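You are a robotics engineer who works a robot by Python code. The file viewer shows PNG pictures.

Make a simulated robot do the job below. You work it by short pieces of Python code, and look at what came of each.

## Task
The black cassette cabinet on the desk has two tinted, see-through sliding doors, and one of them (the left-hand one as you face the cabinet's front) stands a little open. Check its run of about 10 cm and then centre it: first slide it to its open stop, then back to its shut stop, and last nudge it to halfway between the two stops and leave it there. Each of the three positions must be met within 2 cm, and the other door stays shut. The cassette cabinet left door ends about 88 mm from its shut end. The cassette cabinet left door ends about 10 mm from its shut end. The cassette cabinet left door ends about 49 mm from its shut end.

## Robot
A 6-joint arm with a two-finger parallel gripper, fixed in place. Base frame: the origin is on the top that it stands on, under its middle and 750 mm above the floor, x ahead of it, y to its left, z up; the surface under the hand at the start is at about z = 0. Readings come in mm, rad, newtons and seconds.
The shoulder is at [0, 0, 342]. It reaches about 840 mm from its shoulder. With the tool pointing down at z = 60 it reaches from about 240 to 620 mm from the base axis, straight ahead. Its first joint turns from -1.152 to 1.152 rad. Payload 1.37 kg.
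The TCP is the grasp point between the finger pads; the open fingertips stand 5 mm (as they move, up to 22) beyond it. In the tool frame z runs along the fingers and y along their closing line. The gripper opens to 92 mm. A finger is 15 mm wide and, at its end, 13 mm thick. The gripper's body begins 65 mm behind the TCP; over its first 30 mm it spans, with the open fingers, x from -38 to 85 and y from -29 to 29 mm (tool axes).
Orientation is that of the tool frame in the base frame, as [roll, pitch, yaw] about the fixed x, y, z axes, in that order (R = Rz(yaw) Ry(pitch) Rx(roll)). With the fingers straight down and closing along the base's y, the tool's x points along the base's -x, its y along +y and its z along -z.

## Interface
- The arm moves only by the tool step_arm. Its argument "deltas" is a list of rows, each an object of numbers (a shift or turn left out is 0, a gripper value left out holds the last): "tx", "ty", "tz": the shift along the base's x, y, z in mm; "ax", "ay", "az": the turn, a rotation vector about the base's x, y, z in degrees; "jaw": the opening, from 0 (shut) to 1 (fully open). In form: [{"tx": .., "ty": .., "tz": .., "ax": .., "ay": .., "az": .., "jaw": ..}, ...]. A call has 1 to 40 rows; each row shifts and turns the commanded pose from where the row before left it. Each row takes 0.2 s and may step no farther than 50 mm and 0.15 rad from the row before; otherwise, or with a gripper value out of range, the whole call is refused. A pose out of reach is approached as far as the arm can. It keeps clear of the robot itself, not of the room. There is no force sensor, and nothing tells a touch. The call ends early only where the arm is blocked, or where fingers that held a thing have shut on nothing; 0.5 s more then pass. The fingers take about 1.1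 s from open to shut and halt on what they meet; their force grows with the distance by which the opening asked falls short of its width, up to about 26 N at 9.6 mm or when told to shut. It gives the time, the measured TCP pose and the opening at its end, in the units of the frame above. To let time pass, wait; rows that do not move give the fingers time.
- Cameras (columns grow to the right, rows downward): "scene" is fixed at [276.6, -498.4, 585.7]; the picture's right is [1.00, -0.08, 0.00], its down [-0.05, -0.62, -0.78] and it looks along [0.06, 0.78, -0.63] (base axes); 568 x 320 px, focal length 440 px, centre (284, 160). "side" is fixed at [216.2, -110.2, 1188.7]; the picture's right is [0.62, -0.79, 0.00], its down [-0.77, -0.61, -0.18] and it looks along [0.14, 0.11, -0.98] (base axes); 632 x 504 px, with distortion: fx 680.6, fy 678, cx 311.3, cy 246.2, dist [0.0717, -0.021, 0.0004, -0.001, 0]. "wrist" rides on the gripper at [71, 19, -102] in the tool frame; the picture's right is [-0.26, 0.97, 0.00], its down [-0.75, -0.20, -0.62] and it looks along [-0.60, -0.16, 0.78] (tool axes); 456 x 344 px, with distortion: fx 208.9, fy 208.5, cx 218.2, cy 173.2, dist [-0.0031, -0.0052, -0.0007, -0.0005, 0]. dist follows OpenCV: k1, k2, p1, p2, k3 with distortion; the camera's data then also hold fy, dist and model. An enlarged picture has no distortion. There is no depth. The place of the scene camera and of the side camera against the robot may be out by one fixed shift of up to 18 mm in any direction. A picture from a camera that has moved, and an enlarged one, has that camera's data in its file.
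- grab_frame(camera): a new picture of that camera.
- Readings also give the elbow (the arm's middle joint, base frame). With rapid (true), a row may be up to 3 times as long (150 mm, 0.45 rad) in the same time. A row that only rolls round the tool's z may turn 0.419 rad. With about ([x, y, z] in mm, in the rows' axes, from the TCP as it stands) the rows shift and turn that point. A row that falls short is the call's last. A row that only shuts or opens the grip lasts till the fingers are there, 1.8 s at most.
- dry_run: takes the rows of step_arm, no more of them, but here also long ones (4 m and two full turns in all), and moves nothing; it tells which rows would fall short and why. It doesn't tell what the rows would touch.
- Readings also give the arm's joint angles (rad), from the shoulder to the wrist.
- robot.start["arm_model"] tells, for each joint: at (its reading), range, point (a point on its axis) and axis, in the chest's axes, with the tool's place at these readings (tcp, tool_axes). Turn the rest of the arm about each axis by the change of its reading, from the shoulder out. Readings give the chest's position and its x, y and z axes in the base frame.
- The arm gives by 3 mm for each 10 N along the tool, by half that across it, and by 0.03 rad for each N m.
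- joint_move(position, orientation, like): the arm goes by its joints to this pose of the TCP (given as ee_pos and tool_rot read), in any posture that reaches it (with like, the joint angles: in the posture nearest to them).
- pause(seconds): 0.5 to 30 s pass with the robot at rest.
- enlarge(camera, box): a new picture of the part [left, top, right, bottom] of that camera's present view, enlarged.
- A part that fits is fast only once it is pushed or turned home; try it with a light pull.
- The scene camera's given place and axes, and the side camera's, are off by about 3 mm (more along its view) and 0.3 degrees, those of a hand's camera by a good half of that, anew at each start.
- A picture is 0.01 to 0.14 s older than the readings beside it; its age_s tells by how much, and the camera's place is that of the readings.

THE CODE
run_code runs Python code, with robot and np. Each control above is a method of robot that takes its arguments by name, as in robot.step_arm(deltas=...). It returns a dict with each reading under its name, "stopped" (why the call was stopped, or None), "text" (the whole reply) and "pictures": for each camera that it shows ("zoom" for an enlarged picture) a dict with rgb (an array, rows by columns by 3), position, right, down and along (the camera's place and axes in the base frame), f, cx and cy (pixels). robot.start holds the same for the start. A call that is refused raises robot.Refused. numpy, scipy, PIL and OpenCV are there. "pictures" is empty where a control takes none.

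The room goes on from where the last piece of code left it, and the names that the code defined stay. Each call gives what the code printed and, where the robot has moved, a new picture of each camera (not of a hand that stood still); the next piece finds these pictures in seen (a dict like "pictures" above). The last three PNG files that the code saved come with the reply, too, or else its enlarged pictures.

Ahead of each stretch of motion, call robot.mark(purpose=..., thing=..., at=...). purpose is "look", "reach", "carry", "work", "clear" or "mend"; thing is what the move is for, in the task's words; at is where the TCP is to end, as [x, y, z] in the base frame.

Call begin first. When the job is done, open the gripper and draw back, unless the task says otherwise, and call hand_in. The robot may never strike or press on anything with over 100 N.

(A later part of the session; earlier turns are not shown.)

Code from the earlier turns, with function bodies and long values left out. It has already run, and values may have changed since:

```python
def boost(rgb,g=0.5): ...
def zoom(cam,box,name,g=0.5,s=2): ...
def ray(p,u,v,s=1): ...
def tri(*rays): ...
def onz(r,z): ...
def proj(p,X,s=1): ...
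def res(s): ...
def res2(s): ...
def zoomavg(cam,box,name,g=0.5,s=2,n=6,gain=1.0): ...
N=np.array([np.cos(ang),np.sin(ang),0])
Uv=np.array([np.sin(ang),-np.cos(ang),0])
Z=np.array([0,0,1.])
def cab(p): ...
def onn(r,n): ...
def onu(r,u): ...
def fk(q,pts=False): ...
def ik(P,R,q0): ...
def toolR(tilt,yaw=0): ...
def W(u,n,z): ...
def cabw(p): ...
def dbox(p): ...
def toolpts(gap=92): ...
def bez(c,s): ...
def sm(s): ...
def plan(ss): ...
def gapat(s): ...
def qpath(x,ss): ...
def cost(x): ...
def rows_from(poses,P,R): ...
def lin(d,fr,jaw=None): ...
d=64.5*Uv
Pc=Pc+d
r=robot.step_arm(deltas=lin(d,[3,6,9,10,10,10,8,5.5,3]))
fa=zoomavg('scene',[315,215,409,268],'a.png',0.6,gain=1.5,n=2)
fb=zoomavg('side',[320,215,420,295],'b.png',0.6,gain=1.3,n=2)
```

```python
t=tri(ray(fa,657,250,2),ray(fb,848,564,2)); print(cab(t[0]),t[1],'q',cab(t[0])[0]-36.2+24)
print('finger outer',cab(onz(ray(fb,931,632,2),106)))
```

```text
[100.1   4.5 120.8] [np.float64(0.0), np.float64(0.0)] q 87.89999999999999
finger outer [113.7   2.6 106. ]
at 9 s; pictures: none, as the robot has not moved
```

```python
d=-78*Uv; Pc=Pc+d
robot.mark(purpose='work',thing='cassette cabinet left door, back to its shut stop',at=[float(v) for v in Pc])
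r=robot.step_arm(deltas=lin(d,[3,7,10,12,12,12,10,6.5,3.5,2])); print(r['text'],r['stopped'],cabw(r['ee_pos']))
fa=zoomavg('scene',[295,185,389,238],'a.png',0.6,gain=1.5,n=2)
fb=zoomavg('side',[315,228,375,276],'b.png',0.6,gain=1.3,n=2)
fw=zoomavg('wrist',[160,75,290,195],'c.png',0.55,gain=2,n=2)
```

```text
clock: 11.2
ee_pos: [391.3, -31.7, 99.3]
tool_rot: [-3.14, 1.306, -2.826]
finger_gap: 4.3
joint angles: [0.398, 1.312, 0.0, 2.384, -0.695, -1.733, -0.358]
elbow: [328.8, -137.1, 405.6]
joints allow a turn about the tool's z of: [3.316, -2.618]
chest position: [-0.3, 0.0, 341.5]
chest axes: [[1.0, 0.0, 0.0], [0.0, 1.0, 0.0], [0.0, 0.0, 1.0]] None [ 20.34 -16.9   99.3 ]
a.png (320, 568, 3) 2654.2 -66.2 -150.9
b.png (504, 632, 3) 7123.7 -36.6 191.0
c.png (347, 456, 3) 602.0 208.1 283.7
at 11 s; pictures: scene, wrist, side, a.png, b.png, c.png
```

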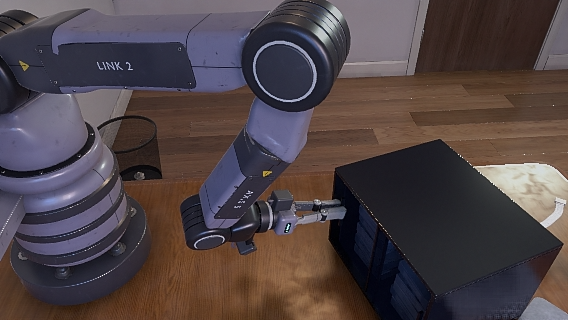

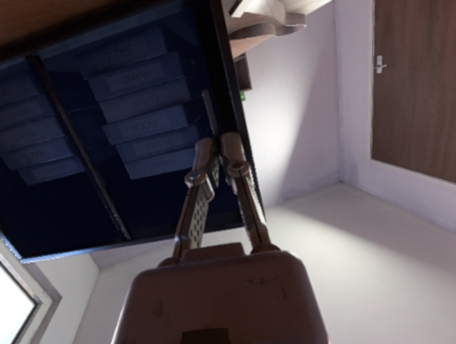

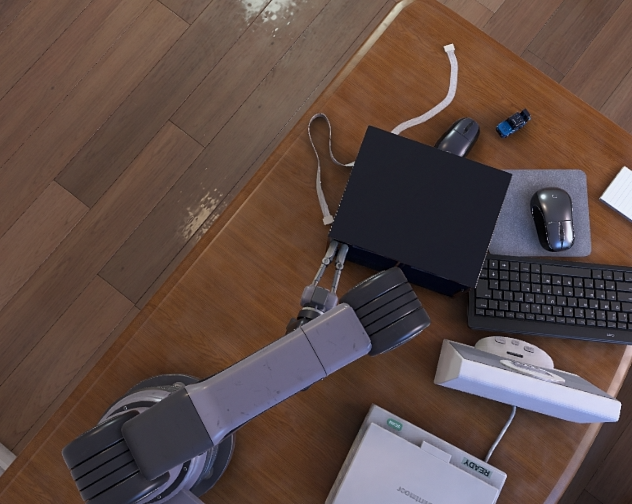

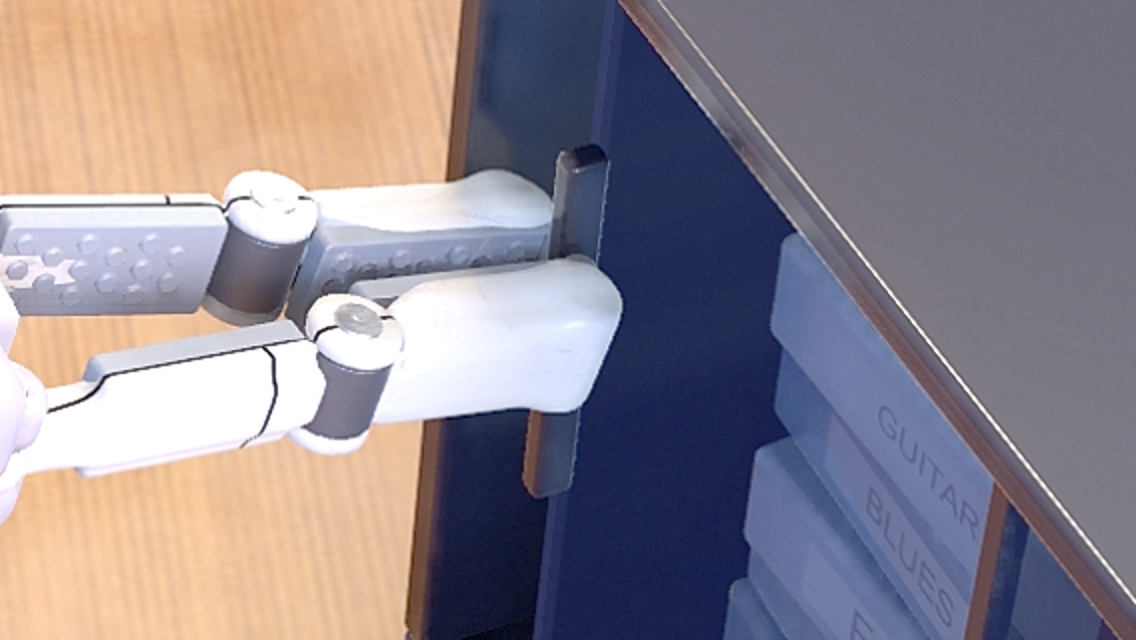

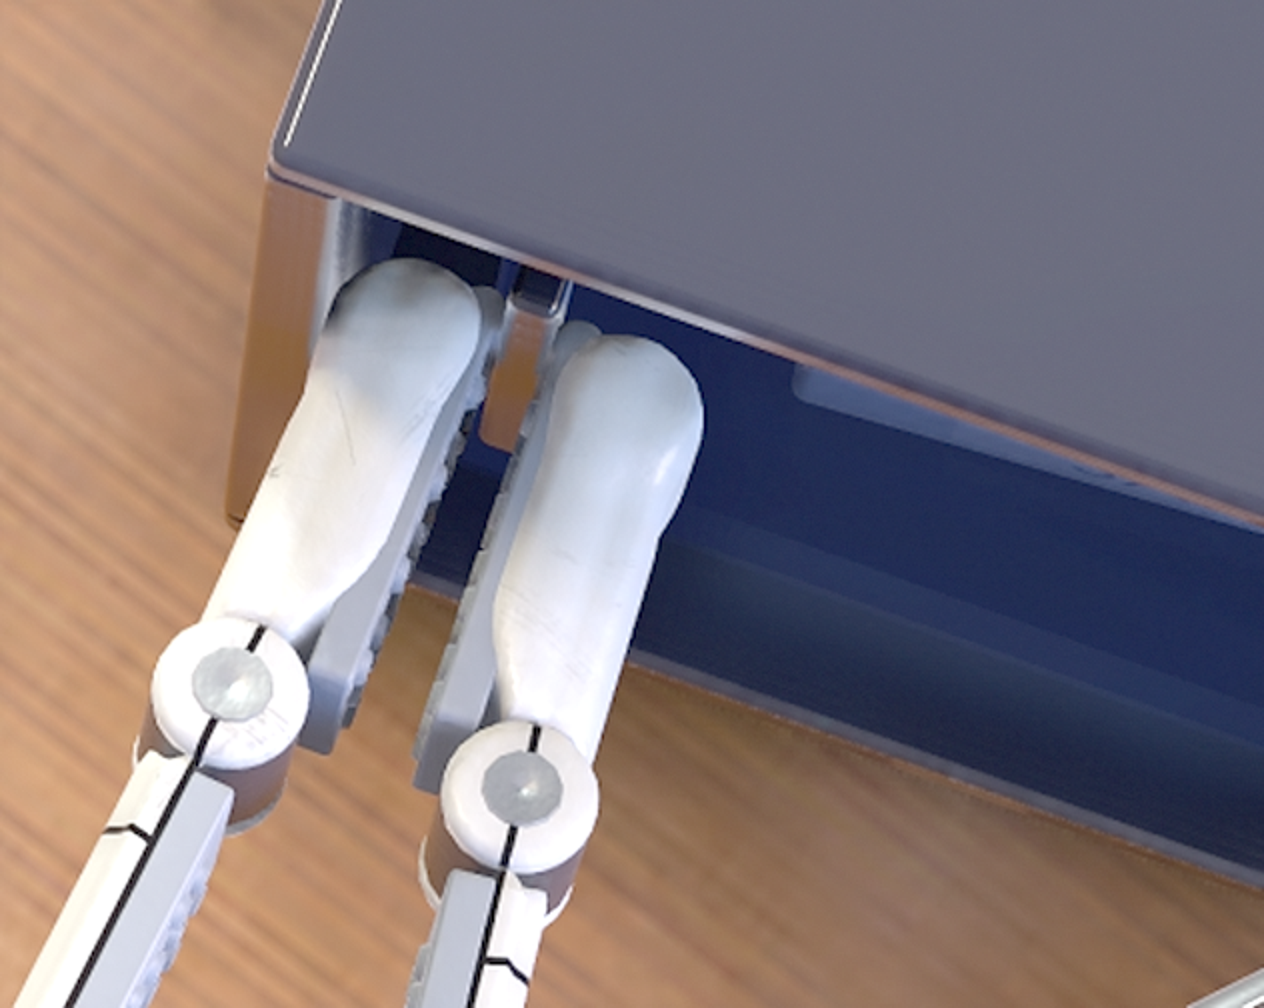

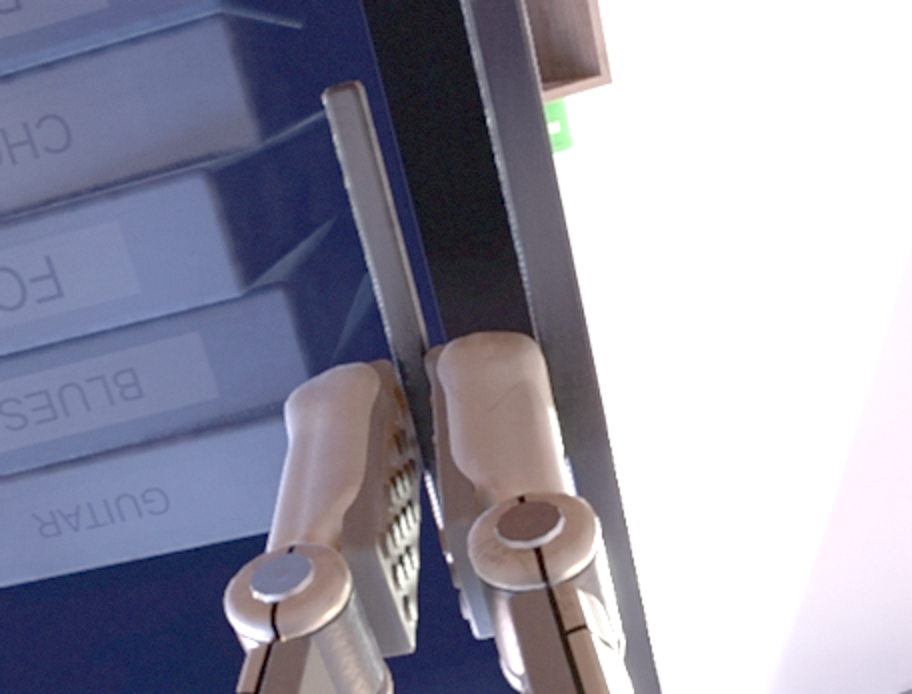

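```python
t=tri(ray(fa,570,174,2),ray(fb,557,320,2)); q=cab(t[0])[0]-36.2+24; print(cab(t[0]),t[1],'q',q)
if q<13:
    d=39*Uv; Pc=Pc+d
    robot.mark(purpose='work',thing='cassette cabinet left door, to halfway',at=[float(v) for v in Pc])
    r=robot.step_arm(deltas=lin(d,[3,7,10,9,7,3])); print(r['text'],r['stopped'],cabw(r['ee_pos']))
    fa=zoomavg('scene',[305,200,399,253],'a.png',0.6,gain=1.5,n=2)
    fb=zoomavg('side',[320,215,420,295],'b.png',0.6,gain=1.3,n=2)
```

```text
[ 22.7   4.3 122.1] [np.float64(0.6), np.float64(0.6)] q 10.499999999999996
clock: 12.7
ee_pos: [403.0, -68.8, 98.0]
tool_rot: [3.141, 1.309, -2.827]
finger_gap: 4.3
joint angles: [0.515, 1.279, 0.0, 2.304, -0.794, -1.614, -0.321]
elbow: [305.0, -171.9, 415.6]
joints allow a turn about the tool's z of: [3.316, -2.618]
chest position: [-0.3, 0.0, 341.5]
chest axes: [[1.0, 0.0, 0.0], [0.0, 1.0, 0.0], [0.0, 0.0, 1.0]] None [ 59.24 -17.37  98.  ]
a.png (320, 568, 3) 2654.2 -126.6 -241.5
b.png (504, 632, 3) 4274.2 -52.2 196.5
at 13 s; pictures: scene, wrist, side, a.png, b.png
```

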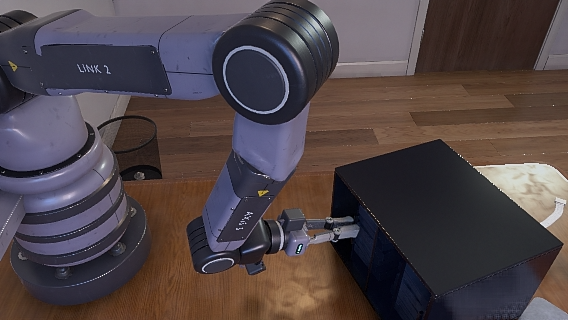

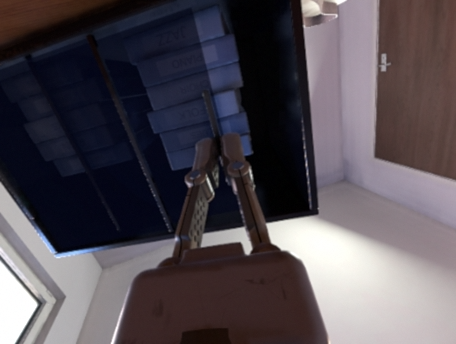

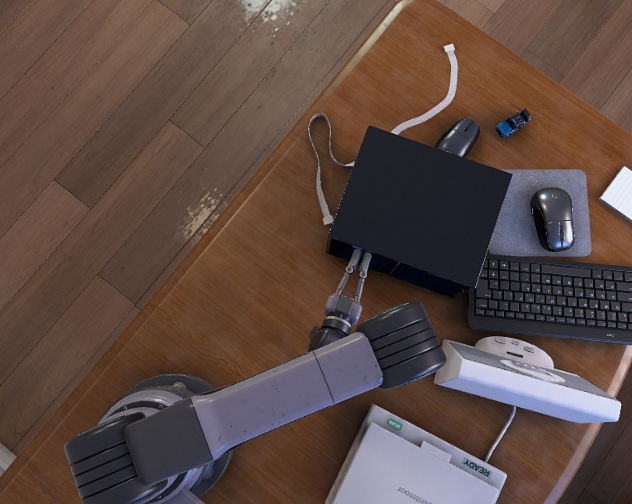

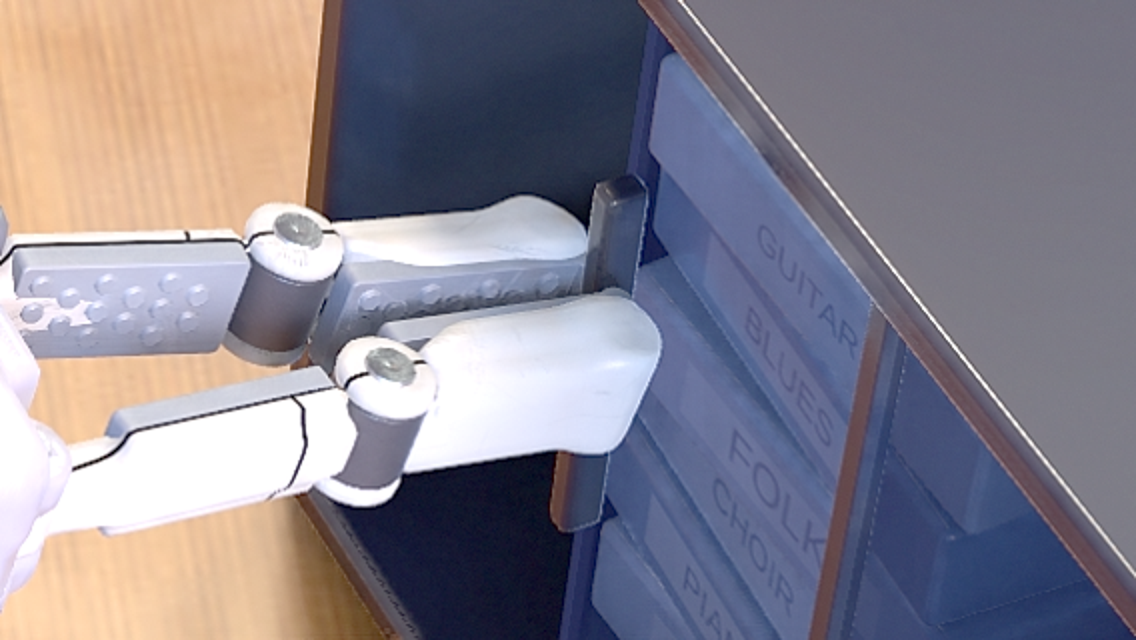

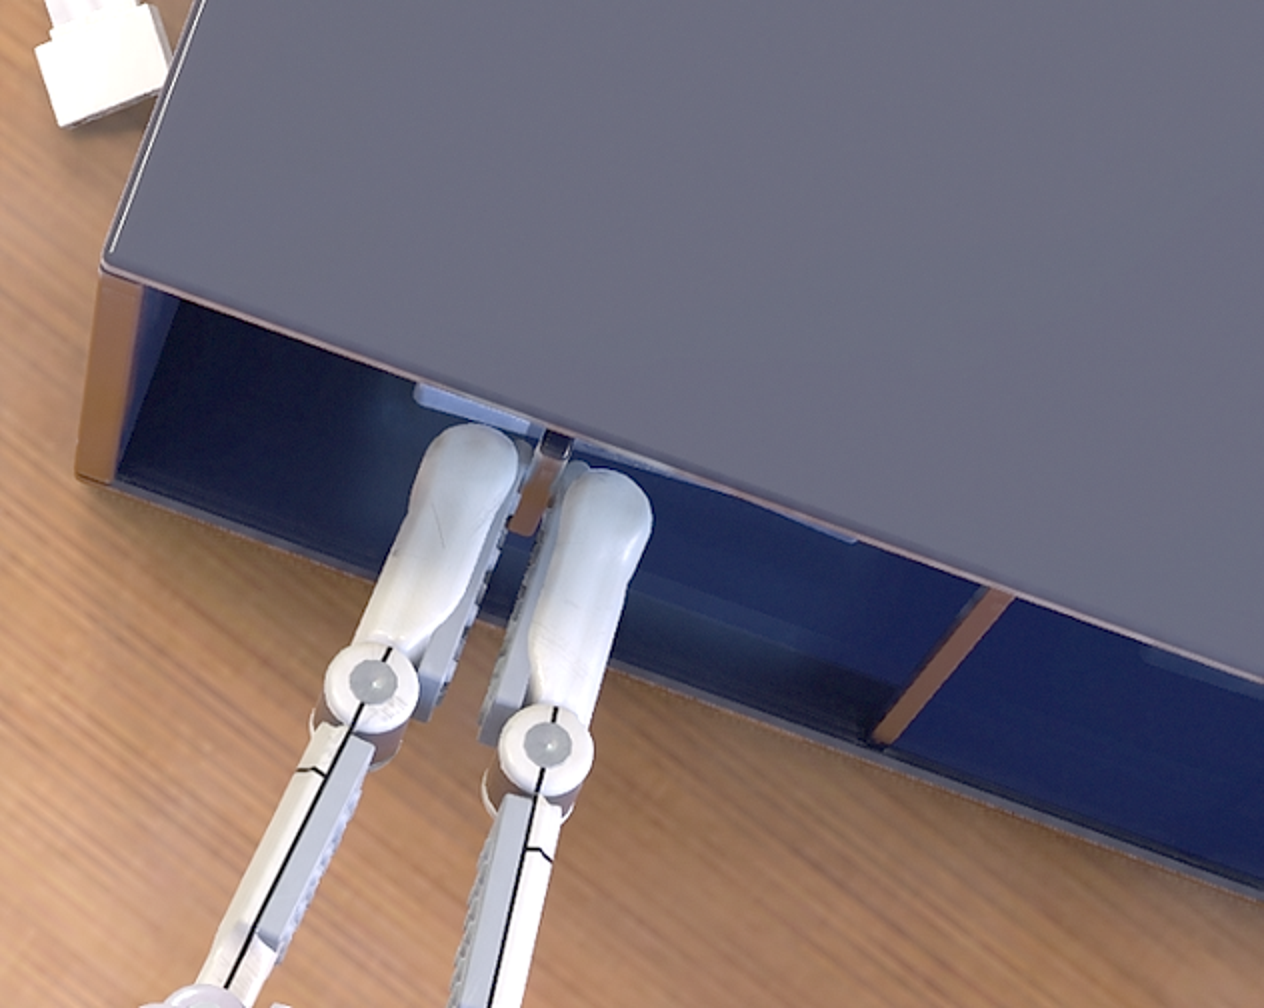

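```python
t=tri(ray(fa,609,207,2),ray(fb,565,461,2)); q=cab(t[0])[0]-36.2+24; print(cab(t[0]),t[1],'q',q)
if abs(q-49)<3:
    d=-65*N+22*Z; Pc=Pc+d
    rows=lin(d,[5,11,15,15,12,7])
    for row,j in zip(rows,[.25,.25,.55,.85,1,1]): row['jaw']=j
    robot.mark(purpose='clear',thing='cassette cabinet left door',at=[float(v) for v in Pc])
    r=robot.step_arm(deltas=[dict(jaw=.25)]+rows); print(r['text'],r['stopped'],cabw(r['ee_pos']))
    fa=zoomavg('scene',[305,200,399,253],'a.png',0.6,gain=1.5,n=2)
    fb=zoomavg('side',[320,215,420,295],'b.png',0.6,gain=1.3,n=2)
    fc=zoomavg('side',[315,200,495,320],'c.png',0.5,s=1,n=2)
```

```text
[ 62.    4.5 121.2] [np.float64(0.3), np.float64(0.3)] q 49.8
clock: 15.0
ee_pos: [341.6, -89.5, 121.0]
tool_rot: [3.139, 1.308, -2.819]
finger_gap: 92.1
joint angles: [0.733, 1.257, 0.0, 2.463, -0.998, -1.613, -0.494]
elbow: [258.9, -237.4, 424.5]
joints allow a turn about the tool's z of: [3.491, -2.443]
chest position: [-0.3, 0.0, 341.5]
chest axes: [[1.0, 0.0, 0.0], [0.0, 1.0, 0.0], [0.0, 0.0, 1.0]] None [ 59.73 -82.16 121.  ]
a.png (320, 568, 3) 2654.2 -126.6 -241.5
b.png (504, 632, 3) 4274.2 -52.2 196.5
c.png (504, 632, 3) 2399.3 -13.0 203.4
at 15 s; pictures: scene, wrist, side, a.png, b.png, c.png
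```

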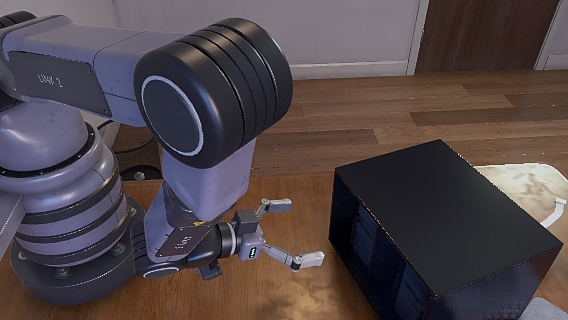

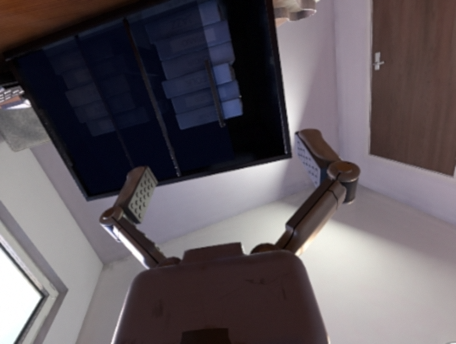

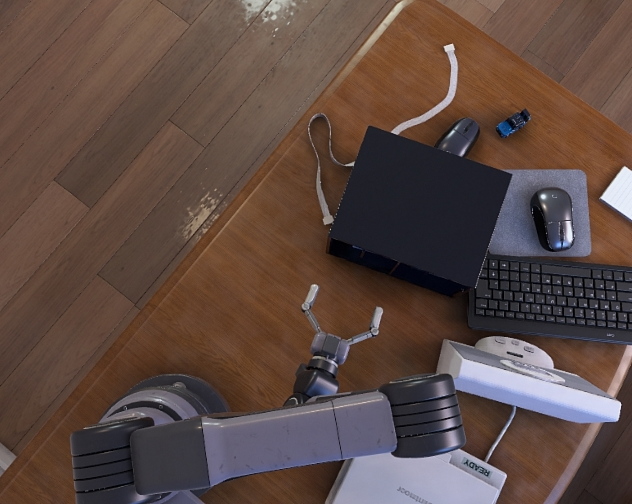

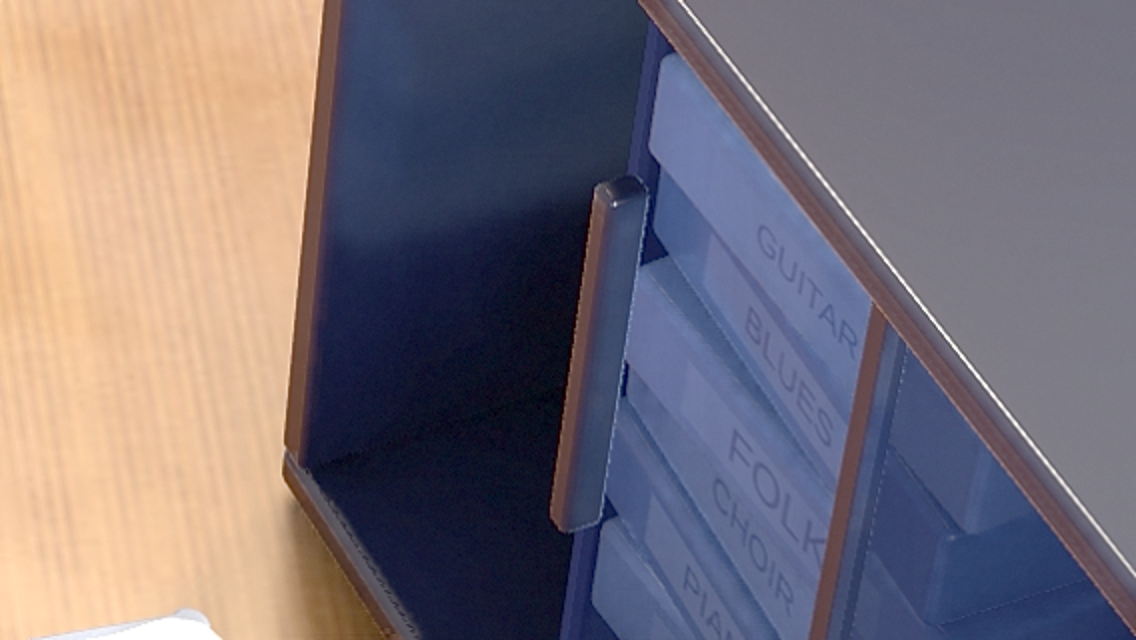

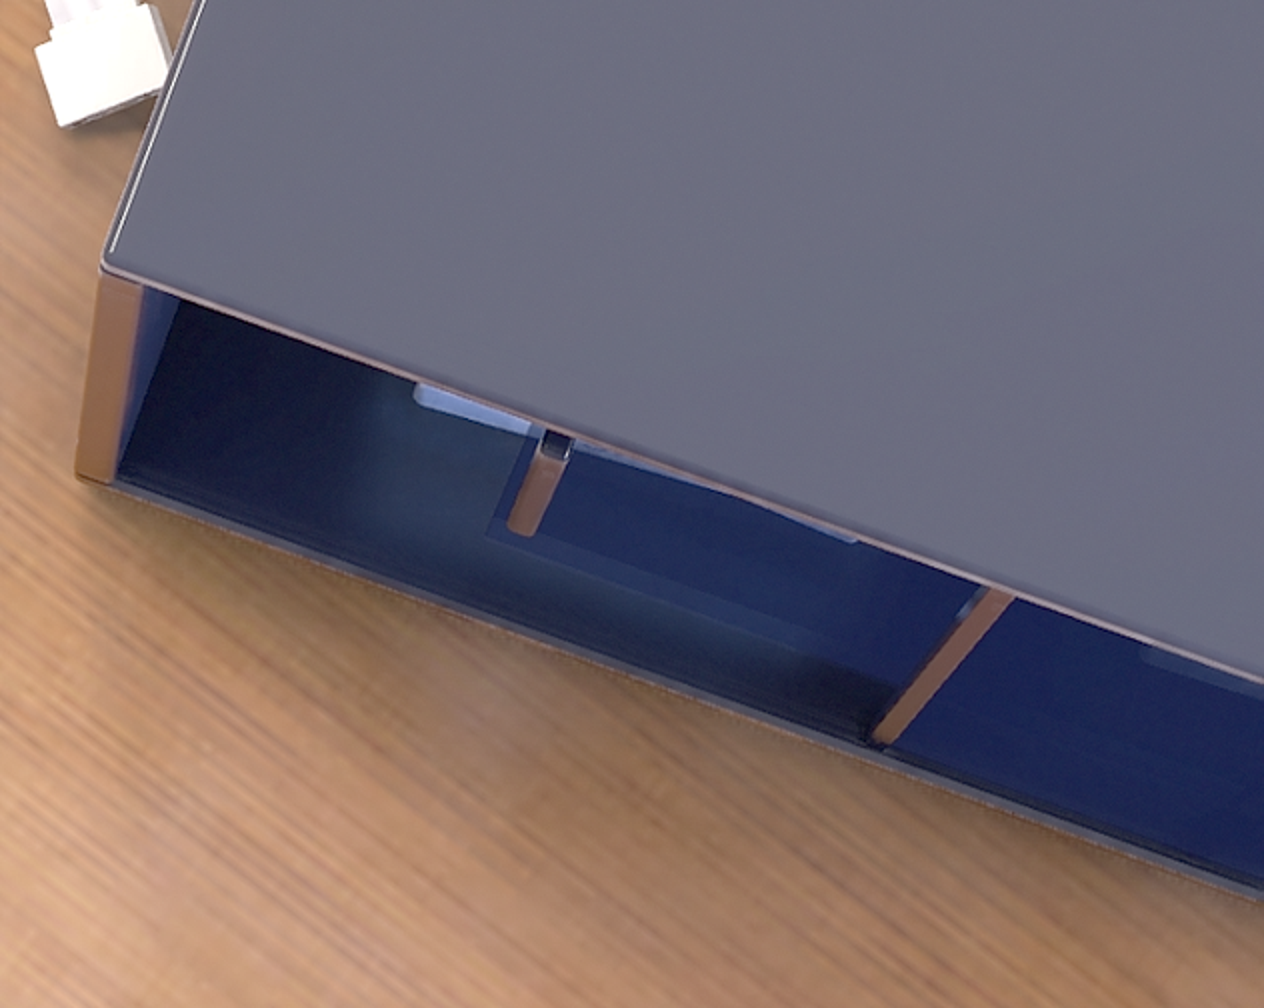

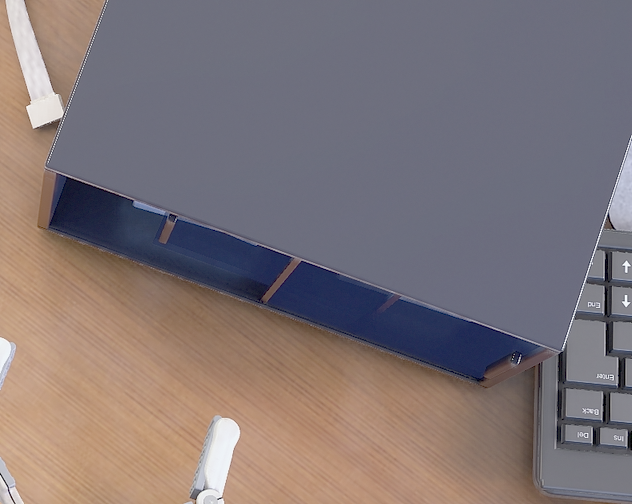

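Request:
hand_in()

```text
Handed in.
```

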